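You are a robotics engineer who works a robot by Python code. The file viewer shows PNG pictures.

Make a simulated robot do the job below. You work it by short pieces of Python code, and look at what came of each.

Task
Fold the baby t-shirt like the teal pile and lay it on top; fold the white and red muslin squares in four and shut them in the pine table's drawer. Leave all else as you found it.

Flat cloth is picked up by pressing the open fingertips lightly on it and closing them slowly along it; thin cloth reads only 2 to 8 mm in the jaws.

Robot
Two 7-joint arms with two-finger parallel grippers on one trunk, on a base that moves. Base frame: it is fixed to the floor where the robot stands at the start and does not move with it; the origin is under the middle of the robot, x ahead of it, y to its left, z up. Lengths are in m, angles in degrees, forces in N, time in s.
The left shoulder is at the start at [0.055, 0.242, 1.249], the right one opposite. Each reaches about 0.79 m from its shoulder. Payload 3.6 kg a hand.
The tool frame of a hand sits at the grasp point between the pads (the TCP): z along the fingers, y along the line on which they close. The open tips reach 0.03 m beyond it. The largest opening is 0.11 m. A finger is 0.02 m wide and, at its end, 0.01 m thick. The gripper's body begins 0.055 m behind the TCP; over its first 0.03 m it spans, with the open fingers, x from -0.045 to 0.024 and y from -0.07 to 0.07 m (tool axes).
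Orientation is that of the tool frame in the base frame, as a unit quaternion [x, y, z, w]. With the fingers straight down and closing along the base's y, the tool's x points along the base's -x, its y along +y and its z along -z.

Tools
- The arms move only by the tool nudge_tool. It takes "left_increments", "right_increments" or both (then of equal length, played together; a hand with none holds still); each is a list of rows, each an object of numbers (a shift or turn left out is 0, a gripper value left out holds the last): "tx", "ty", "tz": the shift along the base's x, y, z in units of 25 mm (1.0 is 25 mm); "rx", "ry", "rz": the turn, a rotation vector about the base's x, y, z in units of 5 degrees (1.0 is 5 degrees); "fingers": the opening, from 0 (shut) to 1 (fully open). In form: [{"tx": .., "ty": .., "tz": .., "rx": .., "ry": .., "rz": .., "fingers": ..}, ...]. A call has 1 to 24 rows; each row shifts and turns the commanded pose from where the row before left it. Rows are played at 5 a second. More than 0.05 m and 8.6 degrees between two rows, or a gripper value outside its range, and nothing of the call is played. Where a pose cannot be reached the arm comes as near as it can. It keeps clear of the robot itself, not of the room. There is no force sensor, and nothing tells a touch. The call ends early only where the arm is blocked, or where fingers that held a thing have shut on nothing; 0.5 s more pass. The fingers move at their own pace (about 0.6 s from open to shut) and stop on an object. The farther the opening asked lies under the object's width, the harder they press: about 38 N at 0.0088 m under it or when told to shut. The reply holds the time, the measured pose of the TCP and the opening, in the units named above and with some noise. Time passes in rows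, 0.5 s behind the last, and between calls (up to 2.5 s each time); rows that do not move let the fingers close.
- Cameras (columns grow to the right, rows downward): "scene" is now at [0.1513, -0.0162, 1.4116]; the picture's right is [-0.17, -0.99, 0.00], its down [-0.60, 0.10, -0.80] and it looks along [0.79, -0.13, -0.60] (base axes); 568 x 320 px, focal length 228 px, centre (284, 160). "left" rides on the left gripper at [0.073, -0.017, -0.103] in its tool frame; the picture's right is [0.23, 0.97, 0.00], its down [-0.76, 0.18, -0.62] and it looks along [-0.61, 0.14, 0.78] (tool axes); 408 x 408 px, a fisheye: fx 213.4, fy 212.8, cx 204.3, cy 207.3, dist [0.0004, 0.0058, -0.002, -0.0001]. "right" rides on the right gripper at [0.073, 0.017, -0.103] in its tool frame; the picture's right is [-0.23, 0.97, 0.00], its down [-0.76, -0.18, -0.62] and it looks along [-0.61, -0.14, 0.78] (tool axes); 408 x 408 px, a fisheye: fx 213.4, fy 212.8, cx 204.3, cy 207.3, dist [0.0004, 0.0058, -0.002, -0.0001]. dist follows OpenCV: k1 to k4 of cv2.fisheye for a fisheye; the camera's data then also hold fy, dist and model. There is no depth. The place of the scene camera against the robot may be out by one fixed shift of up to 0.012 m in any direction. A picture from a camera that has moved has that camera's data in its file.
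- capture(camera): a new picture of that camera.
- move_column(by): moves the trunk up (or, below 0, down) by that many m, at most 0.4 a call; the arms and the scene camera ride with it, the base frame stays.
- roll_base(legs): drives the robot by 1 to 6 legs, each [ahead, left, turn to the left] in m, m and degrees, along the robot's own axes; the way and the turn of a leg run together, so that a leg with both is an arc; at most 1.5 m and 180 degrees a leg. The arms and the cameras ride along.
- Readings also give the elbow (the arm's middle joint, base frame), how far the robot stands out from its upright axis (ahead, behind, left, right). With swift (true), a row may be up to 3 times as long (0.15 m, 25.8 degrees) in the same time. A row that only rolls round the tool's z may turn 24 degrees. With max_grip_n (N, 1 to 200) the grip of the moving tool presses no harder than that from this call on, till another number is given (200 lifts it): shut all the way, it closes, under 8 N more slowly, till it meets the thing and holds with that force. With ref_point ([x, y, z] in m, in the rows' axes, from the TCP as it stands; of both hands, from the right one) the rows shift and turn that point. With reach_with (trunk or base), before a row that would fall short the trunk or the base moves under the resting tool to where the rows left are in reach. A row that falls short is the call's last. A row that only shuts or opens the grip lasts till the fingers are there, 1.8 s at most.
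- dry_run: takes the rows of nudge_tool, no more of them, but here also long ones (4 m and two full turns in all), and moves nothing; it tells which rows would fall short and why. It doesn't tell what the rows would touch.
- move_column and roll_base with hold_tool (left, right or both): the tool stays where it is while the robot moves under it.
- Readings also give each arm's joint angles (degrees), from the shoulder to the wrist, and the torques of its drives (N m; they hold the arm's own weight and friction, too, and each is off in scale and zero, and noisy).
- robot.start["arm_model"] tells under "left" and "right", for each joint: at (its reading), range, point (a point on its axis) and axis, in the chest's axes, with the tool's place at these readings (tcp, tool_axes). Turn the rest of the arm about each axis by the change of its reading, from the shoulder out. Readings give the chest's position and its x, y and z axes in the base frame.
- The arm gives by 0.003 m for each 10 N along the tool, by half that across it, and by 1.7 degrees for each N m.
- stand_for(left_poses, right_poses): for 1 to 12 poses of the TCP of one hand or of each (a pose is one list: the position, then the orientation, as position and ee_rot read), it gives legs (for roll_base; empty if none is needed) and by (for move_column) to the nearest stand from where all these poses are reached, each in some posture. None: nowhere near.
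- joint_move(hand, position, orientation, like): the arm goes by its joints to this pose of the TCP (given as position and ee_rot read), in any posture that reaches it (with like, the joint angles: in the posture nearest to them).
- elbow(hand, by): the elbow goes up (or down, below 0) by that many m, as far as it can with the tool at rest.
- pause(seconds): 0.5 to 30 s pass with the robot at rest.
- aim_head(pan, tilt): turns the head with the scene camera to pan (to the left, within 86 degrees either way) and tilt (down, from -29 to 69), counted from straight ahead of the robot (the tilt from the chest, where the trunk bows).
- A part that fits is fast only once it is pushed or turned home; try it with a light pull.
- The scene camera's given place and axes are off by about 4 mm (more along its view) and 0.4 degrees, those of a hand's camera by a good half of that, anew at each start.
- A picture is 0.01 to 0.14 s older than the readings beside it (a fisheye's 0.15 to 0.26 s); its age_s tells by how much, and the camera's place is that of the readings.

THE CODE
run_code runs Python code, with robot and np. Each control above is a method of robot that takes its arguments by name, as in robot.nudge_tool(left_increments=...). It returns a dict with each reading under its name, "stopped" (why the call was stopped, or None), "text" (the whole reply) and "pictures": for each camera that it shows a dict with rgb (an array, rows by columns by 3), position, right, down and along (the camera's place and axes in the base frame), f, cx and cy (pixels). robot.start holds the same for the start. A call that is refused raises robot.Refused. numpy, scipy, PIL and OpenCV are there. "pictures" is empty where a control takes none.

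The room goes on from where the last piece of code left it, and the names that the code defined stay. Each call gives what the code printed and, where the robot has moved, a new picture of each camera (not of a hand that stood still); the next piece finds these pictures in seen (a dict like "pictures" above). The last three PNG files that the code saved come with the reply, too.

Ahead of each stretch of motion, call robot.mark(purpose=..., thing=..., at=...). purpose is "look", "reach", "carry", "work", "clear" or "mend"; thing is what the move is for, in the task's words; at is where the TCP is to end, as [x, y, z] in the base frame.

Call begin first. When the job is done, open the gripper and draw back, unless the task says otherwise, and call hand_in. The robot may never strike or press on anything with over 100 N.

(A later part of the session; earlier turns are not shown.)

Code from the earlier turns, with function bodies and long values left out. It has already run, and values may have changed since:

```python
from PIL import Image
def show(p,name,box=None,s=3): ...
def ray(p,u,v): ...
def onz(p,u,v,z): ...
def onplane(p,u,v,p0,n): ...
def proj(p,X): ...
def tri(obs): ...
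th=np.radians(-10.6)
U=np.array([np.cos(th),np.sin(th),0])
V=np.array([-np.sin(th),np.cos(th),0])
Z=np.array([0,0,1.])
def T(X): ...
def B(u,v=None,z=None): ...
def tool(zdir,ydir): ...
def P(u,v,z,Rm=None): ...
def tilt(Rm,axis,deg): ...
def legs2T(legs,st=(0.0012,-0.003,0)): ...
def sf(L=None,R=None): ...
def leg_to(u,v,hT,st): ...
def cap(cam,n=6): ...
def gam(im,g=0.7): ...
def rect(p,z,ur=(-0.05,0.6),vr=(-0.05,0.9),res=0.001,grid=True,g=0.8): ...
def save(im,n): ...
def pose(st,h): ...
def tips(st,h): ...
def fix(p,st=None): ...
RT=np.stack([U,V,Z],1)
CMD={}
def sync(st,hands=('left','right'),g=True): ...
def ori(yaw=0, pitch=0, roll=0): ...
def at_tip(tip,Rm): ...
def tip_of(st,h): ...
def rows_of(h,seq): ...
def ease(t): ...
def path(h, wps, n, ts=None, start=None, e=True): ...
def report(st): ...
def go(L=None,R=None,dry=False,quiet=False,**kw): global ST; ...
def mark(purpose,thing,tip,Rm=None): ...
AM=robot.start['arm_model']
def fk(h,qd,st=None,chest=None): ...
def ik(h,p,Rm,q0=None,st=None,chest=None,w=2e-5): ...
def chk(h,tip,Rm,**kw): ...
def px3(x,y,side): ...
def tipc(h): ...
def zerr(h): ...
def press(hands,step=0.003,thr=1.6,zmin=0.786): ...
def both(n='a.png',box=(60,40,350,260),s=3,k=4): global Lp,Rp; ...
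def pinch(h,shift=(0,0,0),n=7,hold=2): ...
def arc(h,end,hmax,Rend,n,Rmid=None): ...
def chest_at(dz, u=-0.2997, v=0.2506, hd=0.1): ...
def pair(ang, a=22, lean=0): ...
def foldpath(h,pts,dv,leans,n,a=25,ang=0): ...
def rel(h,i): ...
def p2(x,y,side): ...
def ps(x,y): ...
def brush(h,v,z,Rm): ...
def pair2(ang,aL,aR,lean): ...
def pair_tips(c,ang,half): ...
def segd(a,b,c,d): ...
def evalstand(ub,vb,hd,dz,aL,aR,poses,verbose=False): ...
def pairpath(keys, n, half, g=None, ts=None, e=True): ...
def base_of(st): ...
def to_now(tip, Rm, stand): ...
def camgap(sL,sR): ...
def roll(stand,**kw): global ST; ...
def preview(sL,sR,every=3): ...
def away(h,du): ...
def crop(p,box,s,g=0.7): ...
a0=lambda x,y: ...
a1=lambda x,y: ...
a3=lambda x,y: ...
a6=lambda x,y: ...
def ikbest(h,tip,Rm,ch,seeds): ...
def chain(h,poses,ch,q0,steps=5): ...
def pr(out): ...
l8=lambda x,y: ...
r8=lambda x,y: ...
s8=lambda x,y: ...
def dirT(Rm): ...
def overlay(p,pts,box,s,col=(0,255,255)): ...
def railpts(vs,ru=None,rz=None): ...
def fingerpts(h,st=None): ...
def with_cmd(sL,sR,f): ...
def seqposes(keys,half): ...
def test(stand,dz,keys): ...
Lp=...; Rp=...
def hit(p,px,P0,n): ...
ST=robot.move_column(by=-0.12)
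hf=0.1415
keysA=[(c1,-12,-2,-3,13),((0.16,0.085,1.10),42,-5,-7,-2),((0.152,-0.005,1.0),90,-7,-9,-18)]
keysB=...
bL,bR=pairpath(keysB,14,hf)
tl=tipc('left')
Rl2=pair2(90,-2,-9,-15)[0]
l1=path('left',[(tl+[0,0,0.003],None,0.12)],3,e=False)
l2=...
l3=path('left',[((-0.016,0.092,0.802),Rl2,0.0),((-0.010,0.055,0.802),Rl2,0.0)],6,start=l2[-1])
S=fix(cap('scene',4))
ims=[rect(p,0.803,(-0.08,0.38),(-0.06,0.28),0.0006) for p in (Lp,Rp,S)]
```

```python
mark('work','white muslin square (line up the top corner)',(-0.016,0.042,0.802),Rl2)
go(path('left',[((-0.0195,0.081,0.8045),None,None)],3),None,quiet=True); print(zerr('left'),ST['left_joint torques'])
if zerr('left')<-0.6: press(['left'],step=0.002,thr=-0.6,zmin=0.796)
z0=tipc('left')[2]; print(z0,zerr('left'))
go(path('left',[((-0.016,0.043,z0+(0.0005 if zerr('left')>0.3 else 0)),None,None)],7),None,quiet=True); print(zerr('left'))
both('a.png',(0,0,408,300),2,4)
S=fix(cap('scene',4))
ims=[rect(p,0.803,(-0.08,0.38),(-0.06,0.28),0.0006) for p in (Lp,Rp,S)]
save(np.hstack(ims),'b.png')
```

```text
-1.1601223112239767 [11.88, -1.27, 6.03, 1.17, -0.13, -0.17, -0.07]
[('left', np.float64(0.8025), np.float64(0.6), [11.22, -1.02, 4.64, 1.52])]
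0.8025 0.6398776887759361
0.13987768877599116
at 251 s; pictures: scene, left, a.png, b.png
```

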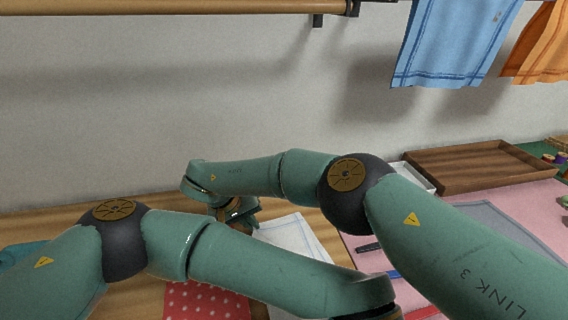

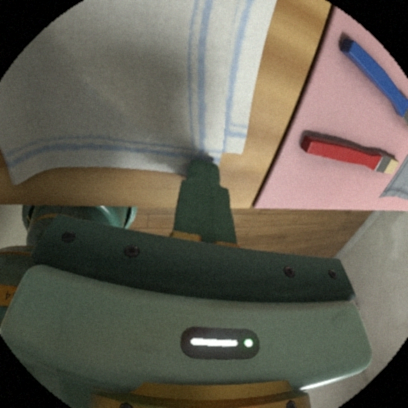

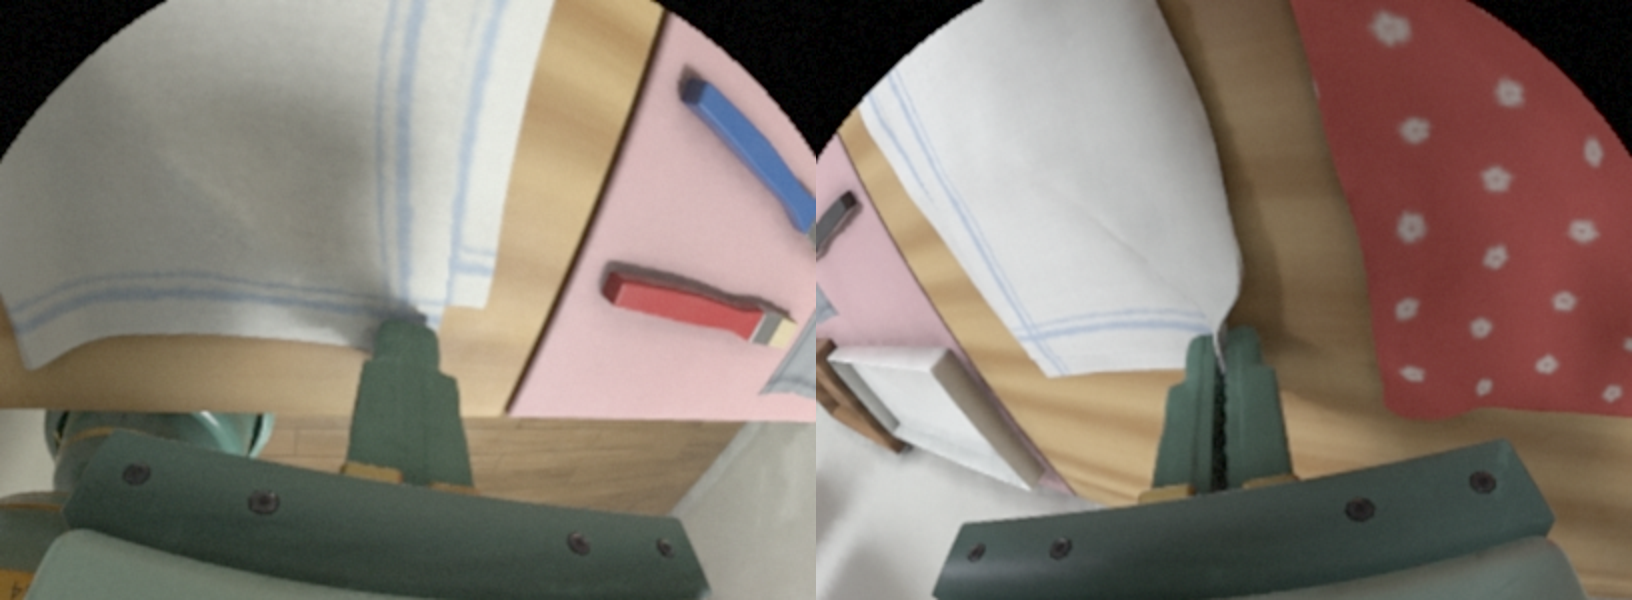

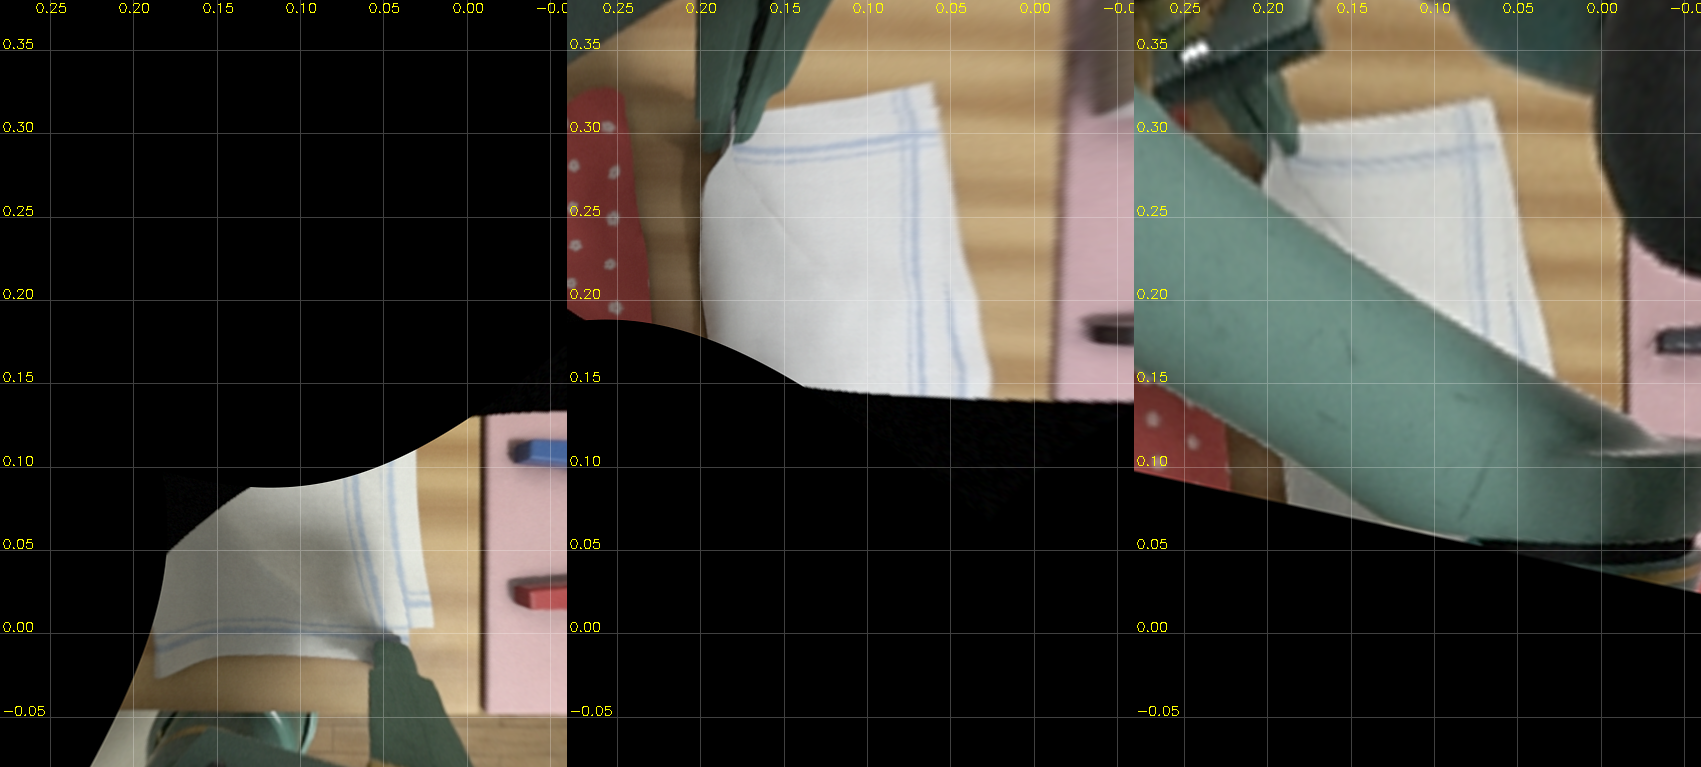

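```python
print('start in T',T(np.zeros(3)),np.degrees(th))
p0=robot.start['pictures']['scene']; save(np.array(Image.fromarray(gam(p0['rgb'])).resize((1420,800),Image.BICUBIC)),'s.png')
qL0=ST['left_joint angles']; qR0=ST['right_joint angles']
qRn=[108.1,35.9,-113.3,100.5,-111.4,81.8,-60]; qLn=[100,25,-95,100,-110,100,-40]
for stand,dz in [((-0.68,0.25,0),-0.12),((-0.64,0.25,0),-0.12),((-0.68,0.25,0),-0.22)]:
  for yaw,p in [(0,50),(25,50)]:
    Rk=ori(yaw,p); print(stand,dz,yaw,p)
    pr(chain('right',[((-0.12,0.2,0.9),ori(yaw+0,25)),((-0.046,0.262,0.72),Rk),((-0.306,0.262,0.72),Rk)],chest_at(dz,*stand),qRn))
```

```text
start in T [-0.9661 -0.0404  0.    ] -10.600000000000001
(-0.68, 0.25, 0) -0.12 0 50
   e  0 [ 122   15 -120  101 -121   71 -109] elb [-0.3  -0.05  1.22] wr [-0.21  0.2   1.1 ]
   e  0 [  95  -10 -141   69 -161   62  -71] elb [-0.29  0.08  1.07] wr [-0.21  0.26  0.86]
   e 44 [ 102  -20 -139  112 -161   95  -56] elb [-0.3   0.13  1.11] wr [-0.43  0.27  0.9 ]
(-0.68, 0.25, 0) -0.12 25 50
   e  0 [ 120   22 -119  104 -117   60 -134] elb [-0.3  -0.09  1.21] wr [-0.2   0.16  1.1 ]
   e 22 [  94    3 -133   73 -161   37  -89] elb [-0.28  0.01  1.07] wr [-0.18  0.2   0.88]
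   e 69 [ 111  -20 -143  117 -161   74  -60] elb [-0.3   0.13  1.15] wr [-0.42  0.25  0.91]
(-0.64, 0.25, 0) -0.12 0 50
   e  0 [ 124   15 -120  110 -124   73 -101] elb [-0.26 -0.05  1.23] wr [-0.21  0.2   1.1 ]
   e  4 [  99  -12 -144   79 -161   67  -65] elb [-0.25  0.09  1.09] wr [-0.21  0.27  0.86]
   e 56 [ 101  -20 -137  115 -161   99  -57] elb [-0.26  0.13  1.1 ] wr [-0.42  0.27  0.91]
(-0.64, 0.25, 0) -0.12 25 50
   e  0 [ 123   23 -121  113 -121   61 -125] elb [-0.27 -0.09  1.23] wr [-0.2   0.16  1.1 ]
   e 32 [ 102   -4 -144   82 -161   41  -74] elb [-0.24  0.04  1.11] wr [-0.18  0.21  0.89]
   e 77 [ 109  -20 -140  121 -161   80  -62] elb [-0.26  0.13  1.14] wr [-0.41  0.25  0.92]
(-0.68, 0.25, 0) -0.22 0 50
   e  0 [ 137   19 -112  106 -114   82 -117] elb [-0.3  -0.07  1.17] wr [-0.21  0.2   1.1 ]
   e  0 [ 113   -3 -131   91 -161   75  -79] elb [-0.25  0.04  1.05] wr [-0.21  0.26  0.86]
   e 24 [ 120  -20 -127  129 -161  109  -57] elb [-0.28  0.13  1.08] wr [-0.45  0.26  0.88]
(-0.68, 0.25, 0) -0.22 25 50
   e  0 [ 133   26 -109  109 -110   74 -142] elb [-0.3  -0.11  1.15] wr [-0.2   0.16  1.1 ]
   e 14 [ 116    7 -133   96 -161   47  -84] elb [-0.25 -0.01  1.06] wr [-0.19  0.2   0.87]
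   e 45 [ 133  -20 -132  136 -161   84  -55] elb [-0.3   0.13  1.14] wr [-0.44  0.23  0.9 ]
at 251 s; pictures: s.png
```

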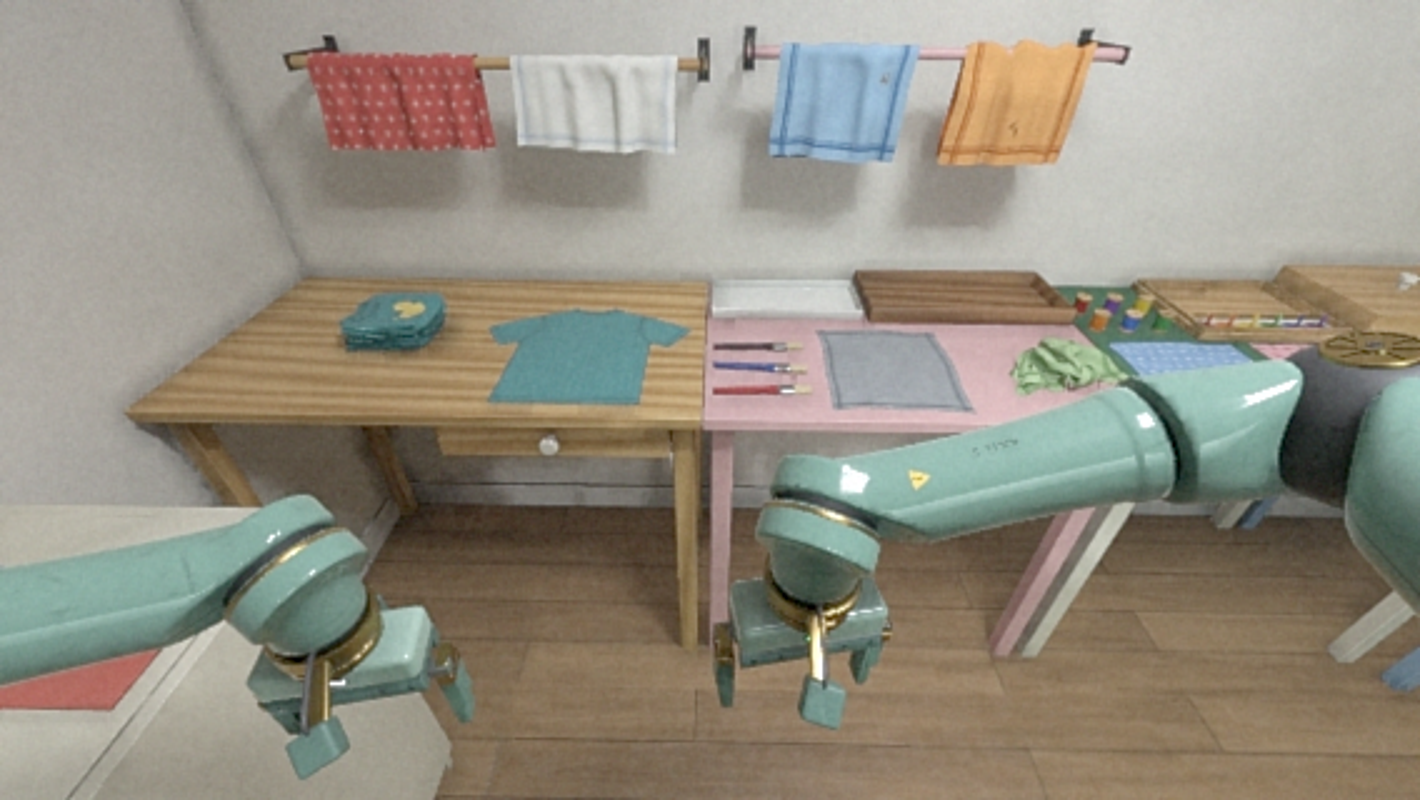

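```python
def knobR(yaw,p): return tilt(tilt(ori(180),V,-p),Z,yaw)
for stand,dz in [((-0.63,0.10,0),-0.12),((-0.63,0.10,0),-0.22),((-0.66,0.14,-6),-0.22)]:
  for yaw,p in [(0,50),(-20,50),(0,40)]:
    Rk=knobR(yaw,p); print(stand,dz,yaw,p)
    pr(chain('left',[((-0.25,0.25,0.92),knobR(-20,10)),((-0.046,0.262,0.72),Rk),((-0.306,0.262,0.72),Rk)],chest_at(dz,*stand),[100,30,-95,125,-130,95,60]))
```

```text
(-0.63, 0.1, 0) -0.12 0 50
   e  0 [ 110   48  -97  139 -126   99   42] elb [-0.31  0.55  1.16] wr [-0.29  0.26  1.14]
   e 47 [ 105   15 -144   96 -161   58  107] elb [-0.23  0.4   1.13] wr [-0.17  0.24  0.89]
   e 97 [ 106  -15 -144  135 -161  108  134] elb [-0.24  0.24  1.13] wr [-0.44  0.16  0.93]
(-0.63, 0.1, 0) -0.12 -20 50
   e  0 [ 110   48  -97  139 -126   99   42] elb [-0.31  0.55  1.16] wr [-0.29  0.26  1.14]
   e 27 [  30   35  -39   97 -161   47    3] elb [-0.43  0.5   0.88] wr [-0.19  0.35  0.86]
   e 36 [ -37  -20    7  135 -161   57  -73] elb [-0.74  0.24  0.91] wr [-0.47  0.33  0.85]
(-0.63, 0.1, 0) -0.12 0 40
   e  0 [ 110   48  -97  139 -126   99   42] elb [-0.31  0.55  1.16] wr [-0.29  0.26  1.14]
   e 14 [ 106   18 -144   97 -161   53  107] elb [-0.24  0.42  1.13] wr [-0.17  0.26  0.9 ]
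   e 78 [ 106   -3 -144  135 -161   97  127] elb [-0.23  0.3   1.13] wr [-0.4   0.18  0.93]
(-0.63, 0.1, 0) -0.22 0 50
   e  0 [ 124   48  -82  139 -111  112   37] elb [-0.29  0.55  1.1 ] wr [-0.29  0.26  1.14]
   e 35 [ 127   20 -144  116 -161   66  107] elb [-0.22  0.43  1.11] wr [-0.19  0.24  0.89]
   e 79 [ 116  -20 -143  141 -161  116  138] elb [-0.23  0.22  1.05] wr [-0.43  0.17  0.85]
(-0.63, 0.1, 0) -0.22 -20 50
   e  0 [ 124   48  -82  139 -111  112   37] elb [-0.29  0.55  1.1 ] wr [-0.29  0.26  1.14]
   e 28 [  71   55  -78  117 -161   56   37] elb [-0.34  0.58  0.92] wr [-0.18  0.34  0.88]
   e 70 [ -42  -20    5  141 -142   48  -82] elb [-0.75  0.24  0.84] wr [-0.48  0.32  0.77]
(-0.63, 0.1, 0) -0.22 0 40
   e  0 [ 124   48  -82  139 -111  112   37] elb [-0.29  0.55  1.1 ] wr [-0.29  0.26  1.14]
   e  3 [ 126   23 -144  117 -161   61  106] elb [-0.23  0.45  1.11] wr [-0.18  0.26  0.89]
   e 74 [ 116  -20 -144  141 -161  110  140] elb [-0.23  0.22  1.06] wr [-0.43  0.17  0.85]
(-0.66, 0.14, -6) -0.22 0 50
   e  0 [ 124   47  -83  136 -113  113   40] elb [-0.28  0.55  1.1 ] wr [-0.29  0.26  1.14]
   e 30 [ 125   21 -144  114 -161   69  108] elb [-0.22  0.43  1.1 ] wr [-0.19  0.25  0.89]
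   e 58 [ 118  -20 -144  141 -161  115  143] elb [-0.25  0.21  1.06] wr [-0.45  0.19  0.85]
(-0.66, 0.14, -6) -0.22 -20 50
   e  0 [ 124   47  -83  136 -113  113   40] elb [-0.28  0.55  1.1 ] wr [-0.29  0.26  1.14]
   e 31 [  86   55  -94  115 -161   55   50] elb [-0.3   0.58  0.96] wr [-0.18  0.34  0.88]
   e 66 [ -42  -20   -5  141 -161   36  -61] elb [-0.76  0.28  0.85] wr [-0.48  0.31  0.78]
(-0.66, 0.14, -6) -0.22 0 40
   e  0 [ 124   47  -83  136 -113  113   40] elb [-0.28  0.55  1.1 ] wr [-0.29  0.26  1.14]
   e  0 [ 123   28 -140  115 -161   66  101] elb [-0.23  0.47  1.09] wr [-0.19  0.26  0.89]
   e 58 [ 118  -18 -144  141 -161  109  142] elb [-0.24  0.23  1.07] wr [-0.44  0.19  0.85]
at 251 s; pictures: none, as the robot has not moved
```

```python
res=[]
def margin(h,q):
    rg=np.array(AM[h]['range']); return np.min(np.minimum(q-rg[:,0],rg[:,1]-q))
for h,q0,base_yaw in [('left',[100,30,-95,110,-125,95,60],180),('right',[108,30,-113,95,-111,85,-100],0)]:
  for ub in (-0.68,-0.73):
    for vb in (0.12,0.22):
      for dz in (-0.12,-0.22):
        for yaw in (-15,0,15):
          p=32; Rk=tilt(tilt(ori(base_yaw),V,-p),Z,yaw)
          o=chain(h,[((-0.25,0.26 if h=='left' else 0.1,0.92),tilt(tilt(ori(base_yaw),V,-10),Z,yaw)),((-0.046,0.262,0.72),Rk),((-0.306,0.262,0.72),Rk)],chest_at(dz,ub,vb,0),q0,steps=3)
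          res.append((round(max(x[0] for x in o)*1000),-round(min(margin(h,x[1]) for x in o[1:])),h,ub,vb,dz,yaw,[np.round(x[1]).astype(int).tolist() for x in o[1:]],np.round(o[2][2],2).tolist()))
res.sort(key=lambda r:r[:2])
for r in res[:14]: print(r)
```

```text
(0, -11, 'right', -0.73, 0.22, -0.22, -15, [[104, -12, -117, 52, -130, 76, -111], [114, -12, -118, 111, -146, 101, -68]], [-0.31, 0.07, 1.06])
(0, -10, 'right', -0.73, 0.22, -0.22, 0, [[104, -5, -113, 61, -133, 69, -119], [112, -7, -118, 117, -154, 98, -77]], [-0.31, 0.04, 1.05])
(0, -9, 'right', -0.68, 0.22, -0.22, 0, [[107, -1, -115, 77, -139, 74, -108], [112, -12, -118, 123, -155, 104, -71]], [-0.26, 0.07, 1.05])
(0, -6, 'right', -0.68, 0.22, -0.12, -15, [[87, -16, -121, 43, -136, 69, -105], [94, -17, -129, 102, -156, 99, -62]], [-0.3, 0.09, 1.08])
(0, -6, 'right', -0.68, 0.22, -0.22, -15, [[108, -8, -118, 69, -135, 81, -100], [114, -17, -117, 116, -147, 106, -61]], [-0.27, 0.09, 1.05])
(0, -3, 'left', -0.68, 0.22, -0.12, 15, [[85, 4, -109, 66, -154, 76, 75], [100, -8, -137, 118, -161, 94, 129]], [-0.28, 0.4, 1.1])
(0, -3, 'left', -0.68, 0.22, -0.22, 0, [[101, 17, -105, 91, -152, 81, 64], [118, -2, -127, 138, -161, 100, 118]], [-0.25, 0.43, 1.07])
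(0, -3, 'left', -0.68, 0.22, -0.22, 15, [[103, 11, -108, 86, -151, 89, 75], [110, -1, -120, 133, -161, 115, 116]], [-0.25, 0.43, 1.04])
(0, -3, 'left', -0.73, 0.12, -0.22, 15, [[100, 24, -103, 84, -151, 82, 63], [123, 16, -136, 140, -161, 93, 121]], [-0.31, 0.43, 1.09])
(0, -3, 'left', -0.73, 0.22, -0.12, 15, [[83, -3, -106, 45, -147, 68, 64], [99, -1, -133, 111, -161, 91, 119]], [-0.33, 0.43, 1.09])
(0, -3, 'left', -0.73, 0.22, -0.22, -15, [[96, 18, -98, 80, -143, 68, 40], [126, 4, -136, 135, -161, 75, 114]], [-0.31, 0.46, 1.12])
(0, -3, 'left', -0.73, 0.22, -0.22, 0, [[99, 13, -102, 77, -147, 76, 55], [115, 7, -124, 132, -161, 96, 106]], [-0.3, 0.47, 1.06])
(0, -3, 'left', -0.73, 0.22, -0.22, 15, [[101, 7, -106, 71, -147, 84, 67], [109, 6, -118, 127, -161, 111, 107]], [-0.3, 0.46, 1.03])
(0, -3, 'right', -0.68, 0.12, -0.22, 15, [[103, -15, -113, 59, -131, 65, -125], [108, -20, -113, 108, -155, 98, -88]], [-0.28, 0.01, 1.02])
at 251 s; pictures: none, as the robot has not moved
```

```python
D=(-0.70,0.22,0)
tLn,RLn=to_now((-0.24,0.44,1.02),pair2(0,8,8,0)[0],D); tRn,RRn=to_now((-0.20,0.20,0.98),ori(0,22),D); print(tLn,tRn)
tl=tipc('left'); tr=tipc('right')
l1=path('left',[(tl+[0.001,-0.008,0],None,0.0)],3,e=False)
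l2=path('left',[(tl+[0.001,-0.008,0.03],None,0.0),((0.02,0.17,0.92),pair2(62,-2,0,-8)[0],0.1),((0.10,0.33,1.0),pair2(25,3,0,-2)[0],0.25),(tLn,RLn,0.35)],19,ts=[0.16,0.45,0.74,1],start=l1[-1])
r1=path('right',[(tr+[0,0,0.003],None,0.12)],3,e=False)
r2=path('right',[((0.2915,0.21,0.8225),pair2(90,-7,-9,-19)[1],0.12),((0.29,0.218,0.86),pair2(90,-7,-10,-13)[1],0.15),((0.255,0.18,0.94),pair2(87,-7,-15,-5)[1],0.35),(tRn,RRn,0.55)],19,ts=[0.24,0.42,0.72,1],start=r1[-1])
go(l1+l2,r1+r2,dry=True); preview(l1+l2,r1+r2,3); print(camgap(l1+l2,r1+r2))
```

```text
[0.1868 0.4077 1.02  ] [0.2007 0.1648 0.98  ]
dry: left hand would fall short: row 6, 7, 8, 9, 10 (row 6: the arm would meet the other arm; short by 0.006 m and 0.0 degrees; another posture of the arm reaches the last pose; with reach_with the robot looks for a place from which the rows are in reach) | max step [(51, np.float64(9.0)), (26, np.float64(2.3))]
2 L e0 elb [0.1  0.36 1.06] wr [-0.01  0.09  1.02] q [  89  -10 -102  100 -133   82   96] R e0 elb [0.07 0.08 1.12] wr [0.26 0.28 1.01] q [ 102  -19 -125   45 -115   97 -154]
5 L e0 elb [0.11 0.36 1.07] wr [-0.01  0.09  1.03] q [  90  -10 -100  101 -132   83   96] R e0 elb [0.07 0.08 1.12] wr [0.26 0.28 1.02] q [ 102  -19 -123   44 -114   96 -153]
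8 L e0 elb [0.12 0.37 1.1 ] wr [0.01 0.11 1.08] q [  97   -7  -97  105 -124   87   84] R e0 elb [0.07 0.08 1.12] wr [0.26 0.28 1.03] q [ 103  -18 -121   47 -113   94 -151]
11 L e0 elb [0.13 0.47 1.16] wr [0.04 0.2  1.14] q [ 108   12  -93  120 -111   93   56] R e0 elb [0.08 0.04 1.16] wr [0.25 0.26 1.08] q [ 109  -10 -115   59 -112   92 -146]
14 L e0 elb [0.09 0.6  1.22] wr [0.09 0.31 1.21] q [ 120   36  -94  128 -102   99   10] R e0 elb [ 0.07 -0.04  1.21] wr [0.21 0.21 1.14] q [ 118    4 -109   82 -114   91 -135]
17 L e0 elb [0.05 0.67 1.22] wr [0.14 0.39 1.23] q [ 126   50  -99  123 -101  103  -32] R e0 elb [ 0.06 -0.08  1.23] wr [0.16 0.19 1.17] q [ 122   12 -107   97 -117   90 -124]
20 L e0 elb [0.04 0.68 1.22] wr [0.18 0.43 1.24] q [ 128   53 -102  114 -101  104  -60] R e0 elb [ 0.05 -0.1   1.24] wr [0.13 0.18 1.18] q [ 124   16 -105  107 -120   91 -116]
21 L e0 elb [0.04 0.68 1.22] wr [0.19 0.44 1.24] q [ 128   53 -102  112 -101  104  -65] R e0 elb [ 0.05 -0.1   1.24] wr [0.12 0.17 1.18] q [ 125   16 -105  109 -121   91 -114]
[0.21 0.22 0.22 0.22 0.22 0.22 0.23 0.23 0.22 0.2  0.17 0.14 0.11 0.09 0.09 0.11 0.13 0.15 0.17 0.19 0.2  0.21]
at 251 s; pictures: scene
```

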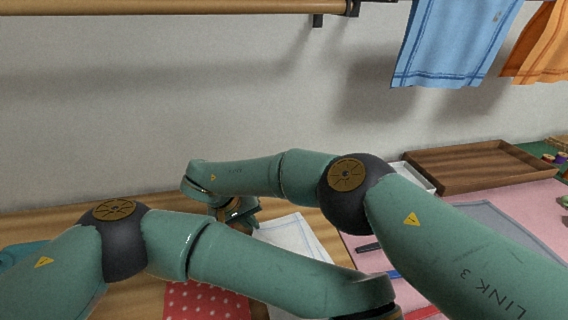

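```python
hold=lambda h,n:[tuple(CMD[h])]*n
l1=path('left',[(tl+[0.001,-0.006,0],None,0.0)],3,e=False)
l2=path('left',[(tl+[0.001,-0.004,0.014],None,0.0),((-0.005,0.10,0.842),pair2(84,-2,0,-17)[0],0.05),((0.025,0.21,0.91),pair2(60,-2,0,-9)[0],0.15),((0.10,0.335,0.99),pair2(25,3,0,-2)[0],0.25),(tLn,RLn,0.35)],21,ts=[0.1,0.27,0.5,0.76,1],start=l1[-1])
r2=path('right',[((0.2915,0.21,0.8225),pair2(90,-7,-9,-19)[1],0.12),((0.29,0.218,0.86),pair2(90,-7,-10,-13)[1],0.15),((0.265,0.17,0.94),pair2(87,-7,-13,-5)[1],0.35),(tRn,RRn,0.55)],21,ts=[0.2,0.36,0.66,1],start=r1[-1])
go(l1+l2,r1+r2,dry=True); print(camgap(l1+l2,r1+r2))
```

```text
dry: left hand would fall short: row 7 (row 7: the arm would meet the other arm; short by 0.004 m and 1.0 degrees; another posture of the arm reaches the last pose; with reach_with the robot looks for a place from which the rows are in reach) | max step [(41, np.float64(8.6)), (25, np.float64(2.3))]
[0.21 0.21 0.22 0.22 0.22 0.22 0.22 0.21 0.19 0.17 0.15 0.13 0.1  0.07 0.07 0.08 0.09 0.11 0.13 0.15 0.17 0.19 0.2  0.21]
at 251 s; pictures: scene
```

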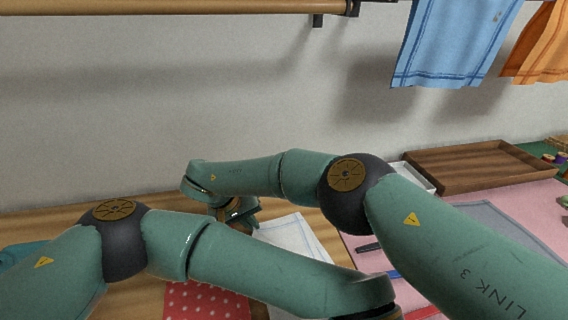

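```python
l1=path('left',[(tl+[0.001,-0.006,0.0005],pair2(90,-2,0,-18)[0],0.0)],3,e=False)
l2=path('left',[(tl+[0.001,-0.003,0.014],pair2(90,-2,0,-24)[0],0.0),((-0.005,0.10,0.842),pair2(84,-2,0,-22)[0],0.05),((0.02,0.21,0.91),pair2(62,-1,0,-12)[0],0.15),((0.09,0.335,0.99),pair2(28,3,0,-3)[0],0.25),(tLn,RLn,0.35)],21,ts=[0.1,0.26,0.48,0.74,1],start=l1[-1])
r2=path('right',[((0.2915,0.21,0.8225),pair2(90,-7,-9,-19)[1],0.12),((0.292,0.218,0.86),pair2(90,-7,-8,-13)[1],0.15),((0.28,0.17,0.94),pair2(87,-7,-9,-5)[1],0.35),(tRn,RRn,0.55)],21,ts=[0.2,0.36,0.68,1],start=r1[-1])
go(l1+l2,r1+r2,dry=True); print(camgap(l1+l2,r1+r2))
```

```text
dry: every row is in reach | max step [(42, np.float64(8.4)), (23, np.float64(2.5))]
[0.21 0.21 0.21 0.21 0.21 0.21 0.2  0.19 0.17 0.16 0.14 0.12 0.1  0.09 0.09 0.1  0.11 0.12 0.13 0.15 0.17 0.19 0.2  0.21]
at 251 s; pictures: scene
```

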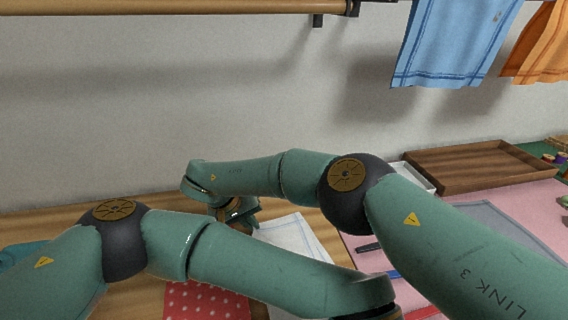

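```python
mark('clear','white muslin square',tRn,RRn)
go(l1+l2,r1+r2)
Lp=cap('left',4); Rp=cap('right',4); S=fix(cap('scene',4))
ims=[rect(p,0.803,(-0.08,0.38),(-0.04,0.44),0.0008) for p in (Lp,Rp,S)]
save(np.hstack(ims),'b.png')
```

```text
left tip [0.1884 0.4084 1.0182] err [ 1.5658  0.5447 -1.808 ] ang 0.4 gap 0.039 elbow [0.0363 0.6814 1.2232]
    q [129.7, 52.9, -105.2, 111.8, -99.2, 102.0, -64.8] tau [12.93, -1.94, 6.34, -1.82, 0.0, -0.09, 0.06]
right tip [0.2013 0.165  0.9786] err [ 0.5486  0.2187 -1.4155] ang 0.2 gap 0.0595 elbow [ 0.0487 -0.1018  1.2399]
    q [123.6, 16.5, -103.9, 108.8, -121.7, 91.8, -114.3] tau [13.05, 0.52, 6.59, -2.97, -0.2, -0.09, -0.24]
t 256.8 chest [-0.2225  0.2333  1.134 ] stopped: None
at 257 s; pictures: scene, right, left, b.png
```

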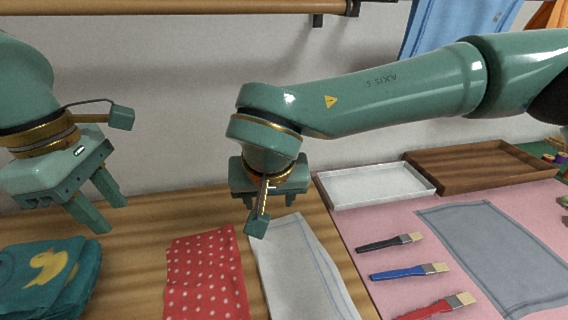

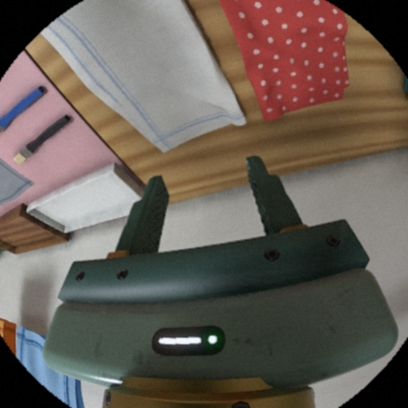

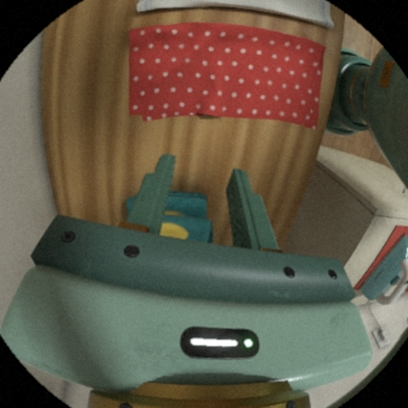

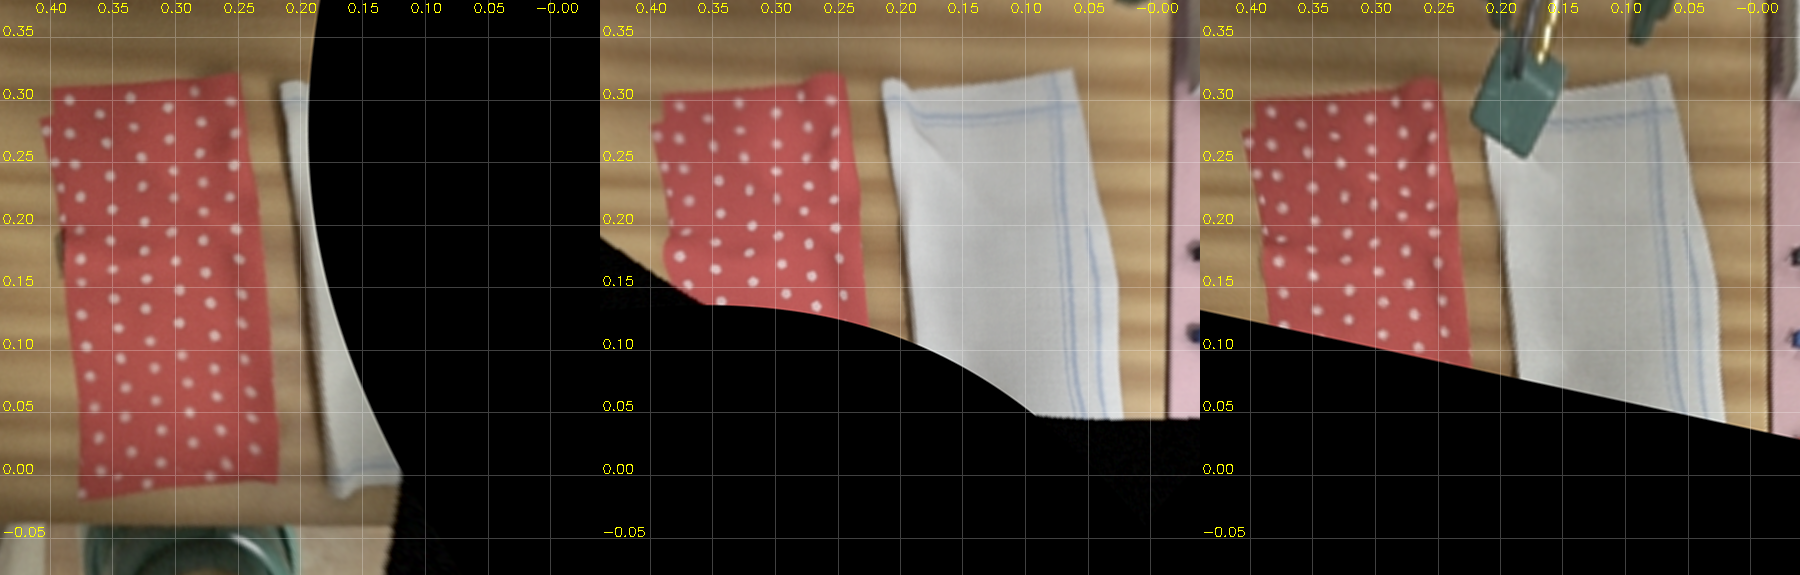

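```python
mark('reach',"pine table's drawer",(-0.046,0.262,0.72),ori(0,36))
roll(D)
ST=robot.move_column(by=-0.10); sync(ST,g=False); report(ST)
Lp=cap('left',4); Rp=cap('right',4); S=fix(cap('scene',6))
save(np.array(Image.fromarray(gam(S['rgb'])).resize((1704,960),Image.BICUBIC)),'s.png')
both('a.png',(0,0,408,300),2,4)
```

```text
[-0.404 -0.041  6.2  ] -> [-0.702  0.225  0.1  ] None [0.52, 0.33, 0.54, 0.36]
left tip [-0.2411  0.4414  0.9197] err [0. 0. 0.] ang 0.0 gap 0.039 elbow [-0.3848  0.7134  1.0742]
    q [121.6, 57.9, -83.6, 121.1, -110.0, 115.5, -62.5] tau [11.03, -1.18, 5.62, -1.91, -0.03, -0.21, 0.04]
right tip [-0.202   0.2011  0.8795] err [0. 0. 0.] ang 0.0 gap 0.0595 elbow [-0.2952 -0.0746  1.171 ]
    q [137.7, 15.5, -107.6, 117.0, -116.1, 86.7, -104.5] tau [11.7, 1.79, 5.94, -3.08, -0.3, -0.05, -0.18]
t 261.5 chest [-0.5882  0.2228  1.0339] stopped: None
at 262 s; pictures: scene, right, left, s.png, a.png
```

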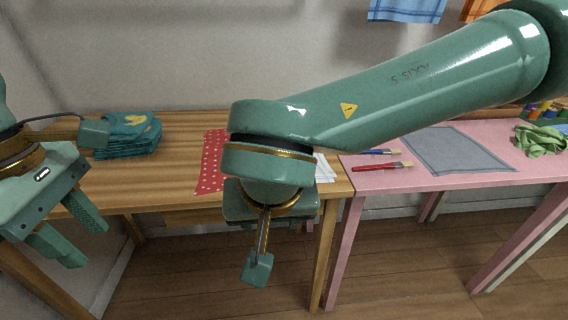

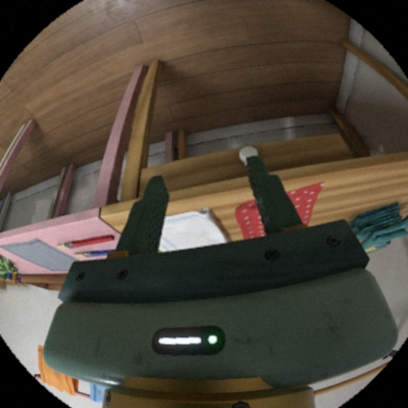

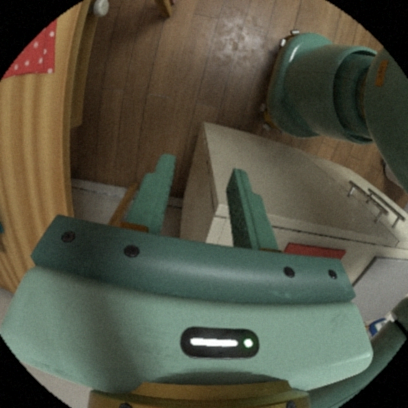

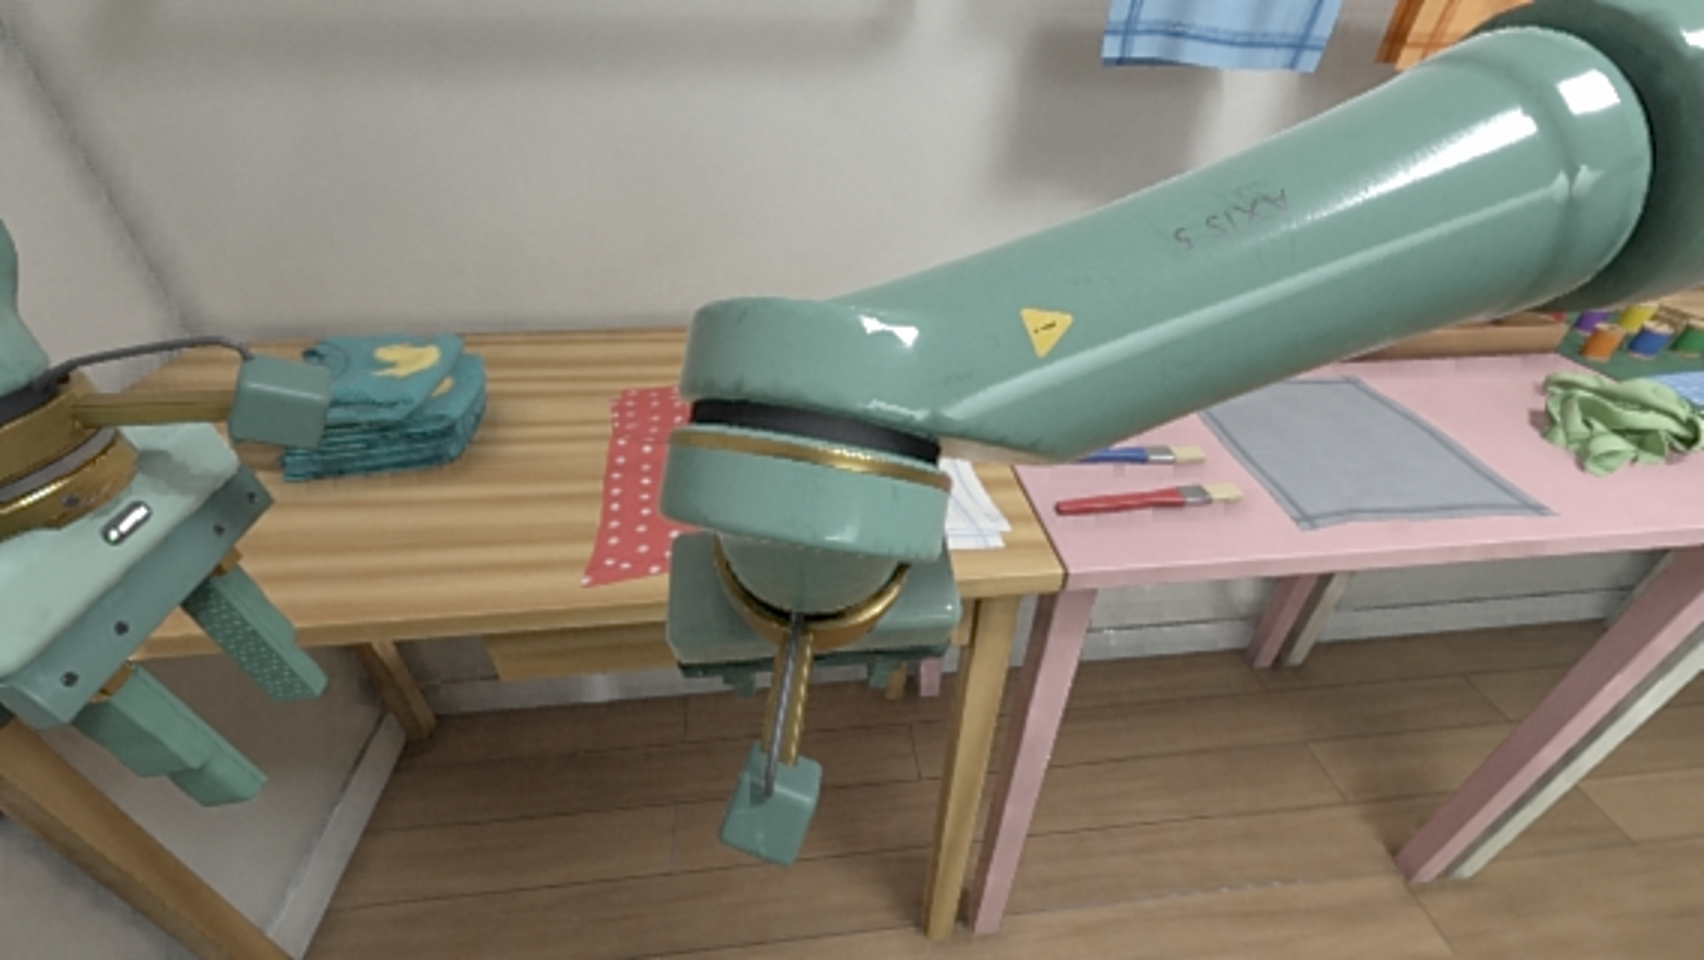

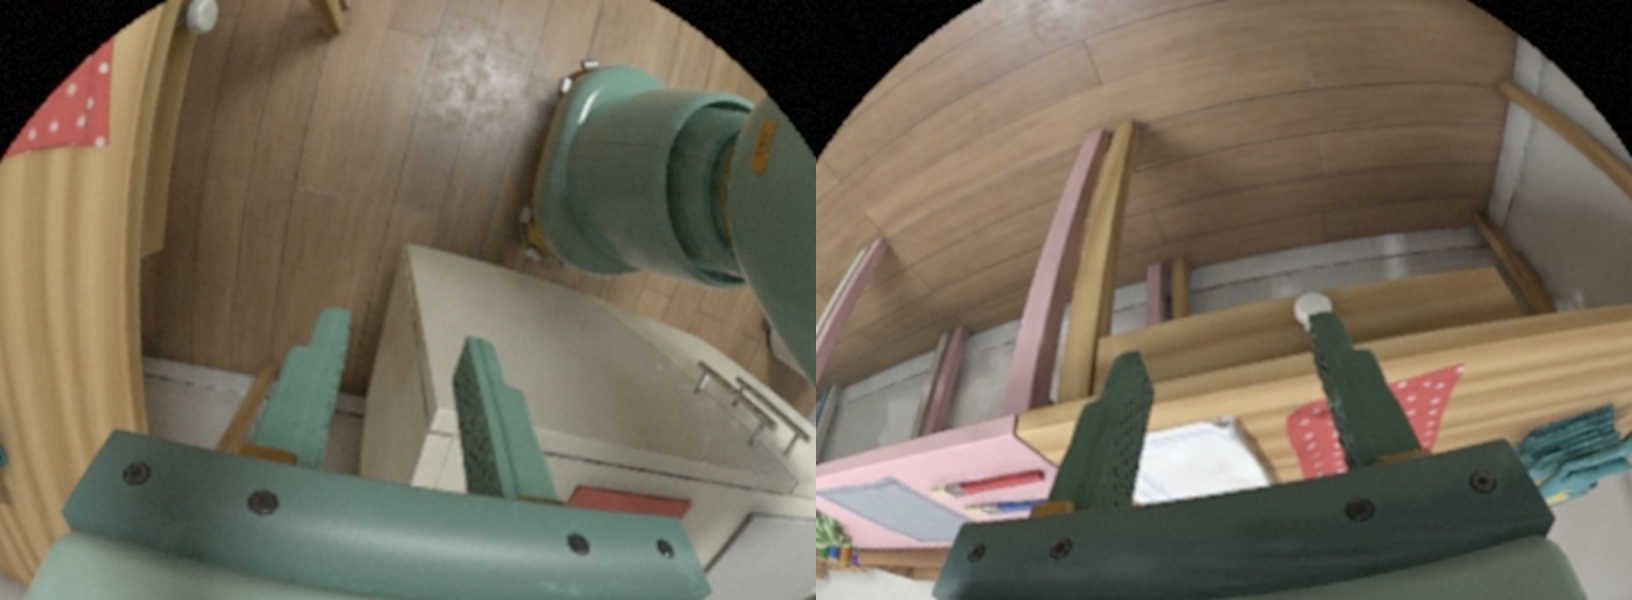

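```python
a=np.array(Image.fromarray(gam(Lp['rgb'])).crop((60,0,140,140)).resize((560,980),Image.BICUBIC))
b=np.array(Image.fromarray(gam(Rp['rgb'])).crop((200,100,340,240)).resize((980,980),Image.BICUBIC))
save(np.hstack([a,b]),'a.png')
```

```text
at 262 s; pictures: a.png
```

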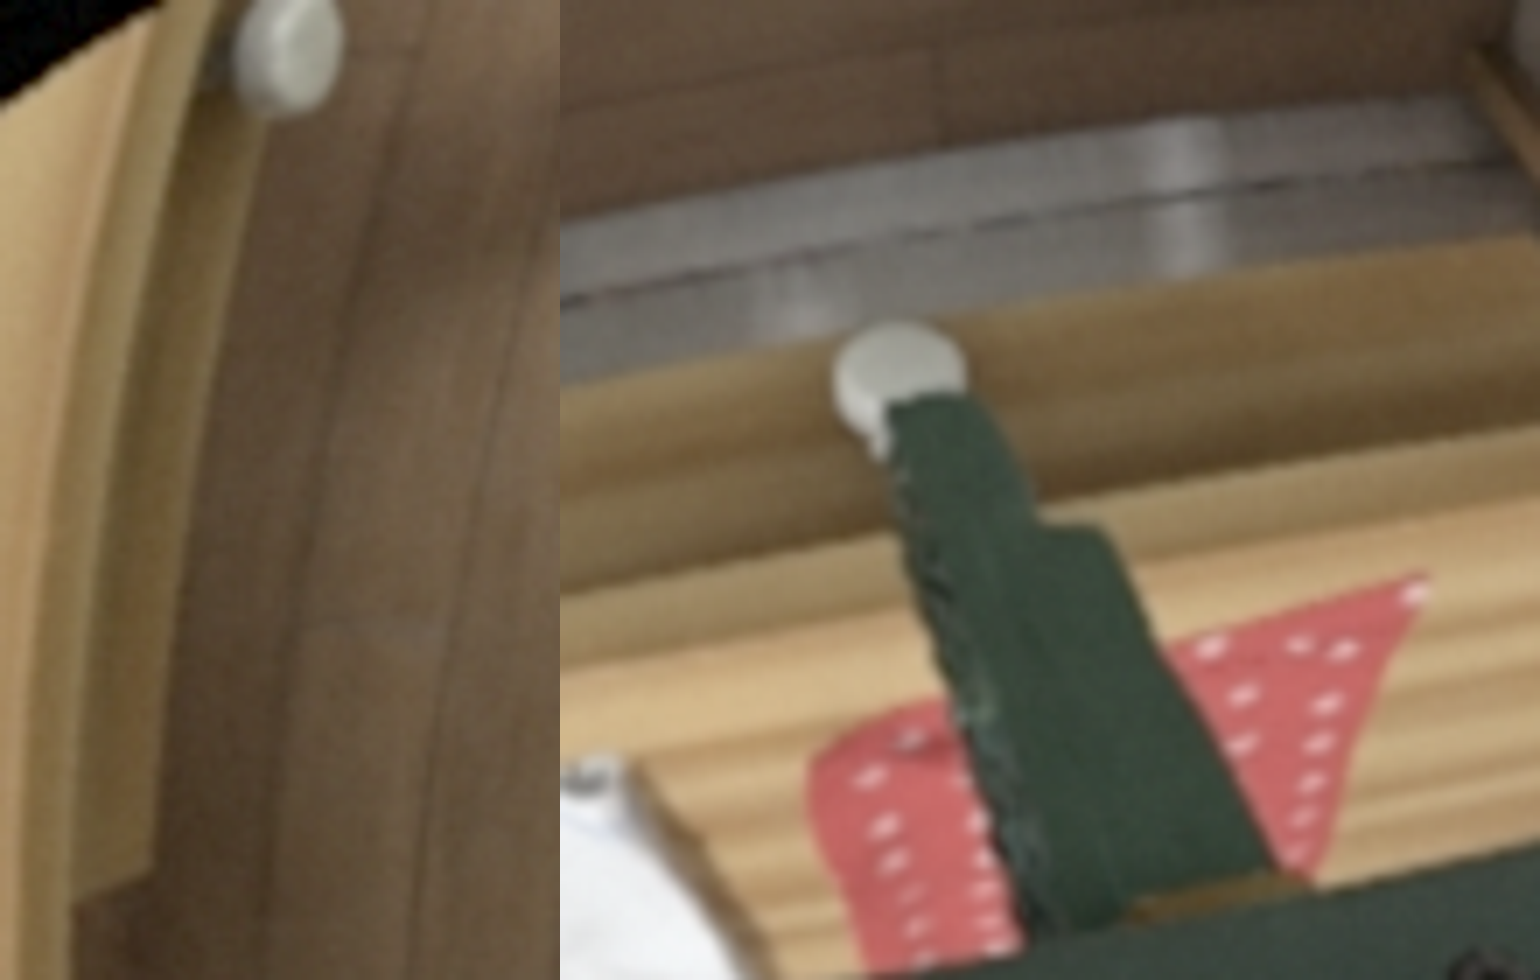

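```python
X,e=tri([(Lp,60+290/7-0.5,50/7-0.5),(Rp,200+(899-560)/7-0.5,100+380/7-0.5)]); K=T(X); print('knob',K,e,'dia',19/213.4*np.linalg.norm(X-Rp['position']))
X,e=tri([(Lp,60+152/7-0.5,868/7-0.5),(Rp,(1493-816)/2-0.5,267/2-0.5),(S,501/3-0.5,677/3-0.5)]); print('front lower-left',T(X),e)
X,e=tri([(Lp,60+152/7-0.5,868/7-0.5),(Rp,(1493-816)/2-0.5,267/2-0.5)]); print('front lower-left',T(X),e); uf=T(X)[0]
for nm,p,px in [('R lower-right',Rp,((1098-816)/2,341/2)),('S lower-right',S,(968/3,642/3))]:
    print(nm,T(onplane(p,px[0]-.5,px[1]-.5,B(uf,0,0),U)))
X,e=tri([(Rp,(1016-816)/2-.5,431/2-.5),(S,1063/3-.5,572/3-.5)]); print('table top corner',T(X),e)
X,e=tri([(Rp,(1018-816)/2-.5,414/2-.5),(S,1062/3-.5,590/3-.5)]); print('table underside corner',T(X),e)
```

```text
knob [-0.0344  0.2596  0.7189] [0.2806334744087621, 0.31616718291875706] dia 0.03439498129153041
front lower-left [-0.008   0.4793  0.6731] [0.786882392283331, 1.4691183471836762, 1.5479667591160855]
front lower-left [-0.0071  0.4779  0.6714] [0.8306901525405767, 0.76639886739767]
R lower-right [-0.0071  0.0358  0.6746]
S lower-right [-0.0071  0.0439  0.6687]
table top corner [-0.0573 -0.0103  0.8027] [0.8241423824370886, 0.6283643628460492]
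table underside corner [-0.0587 -0.0114  0.785 ] [0.13774813495842, 0.10721988042729001]
at 262 s; pictures: none, as the robot has not moved
```

```python
def body_clear(tip,Rm):
    d=dirT(Rm); x=RT.T@Rm[:,0]; y=RT.T@Rm[:,1]; best=1
    for back in (0.085,0.1,0.115):
        for xx in np.linspace(-0.045,0.024,12):
            for yy in (-0.07,0,0.07):
                P=np.array(tip)-back*d+xx*x+yy*y
                du=max(-0.048-P[0],0); dz=max(P[2]-0.80,0.78-P[2],0); best=min(best,np.hypot(du,dz))
    return best
for yaw,p in [(0,50),(-10,50),(0,55),(0,46)]:
    Rk=ori(yaw,p); tipk=K+0.009*dirT(Rk); pre=tipk-0.05*dirT(Rk)
    s1=path('right',[((-0.135,0.245,0.80),ori(yaw,p-8),0.55),(pre,Rk,0.55)],8)
    s2=path('right',[(tipk,Rk,None)],3,start=s1[-1])
    Re=ori(yaw,28); s3=path('right',[(K+[-0.28,0,0]+0.009*dirT(Re),Re,None)],12,start=s2[-1])
    print(yaw,p,'clear %.3f'%body_clear(tipk,Rk)); go(None,s1+s2+s3,dry=True); preview(None,s1+s2+s3,11)
```

```text
0 50 clear 0.016
dry: every row is in reach | max step [(32, np.float64(5.8))]
10 R e0 elb [-0.26  0.04  1.03] wr [-0.2   0.26  0.85] q [ 112   -6 -129   80 -158   71  -83]
21 R e0 elb [-0.27  0.06  1.06] wr [-0.4   0.26  0.9 ] q [ 117  -10 -121  121 -150   94  -69]
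22 R e0 elb [-0.27  0.06  1.06] wr [-0.41  0.26  0.91] q [ 117  -10 -120  122 -149   95  -68]
-10 50 clear 0.004
dry: every row is in reach | max step [(33, np.float64(6.2))]
10 R e0 elb [-0.27  0.07  1.03] wr [-0.19  0.29  0.85] q [ 112  -12 -131   74 -152   77  -81]
21 R e0 elb [-0.27  0.07  1.06] wr [-0.4   0.28  0.9 ] q [ 117  -12 -120  117 -145   97  -63]
22 R e0 elb [-0.27  0.08  1.06] wr [-0.41  0.28  0.91] q [ 117  -13 -119  119 -145   98  -62]
0 55 clear 0.023
dry: every row is in reach | max step [(33, np.float64(6.6))]
10 R e0 elb [-0.27  0.06  1.04] wr [-0.21  0.26  0.84] q [ 114  -10 -136   81 -161   71  -73]
21 R e0 elb [-0.27  0.07  1.08] wr [-0.41  0.26  0.9 ] q [ 121  -12 -123  121 -146   89  -64]
22 R e0 elb [-0.27  0.07  1.08] wr [-0.41  0.26  0.91] q [ 121  -13 -122  122 -145   90  -64]
0 46 clear 0.011
dry: every row is in reach | max step [(32, np.float64(4.7))]
10 R e0 elb [-0.26  0.03  1.03] wr [-0.19  0.26  0.87] q [ 111   -5 -127   79 -153   69  -88]
21 R e0 elb [-0.27  0.06  1.06] wr [-0.4   0.26  0.9 ] q [ 117  -10 -121  121 -149   94  -69]
22 R e0 elb [-0.27  0.06  1.06] wr [-0.41  0.26  0.91] q [ 117  -10 -120  122 -149   95  -68]
at 262 s; pictures: scene
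```

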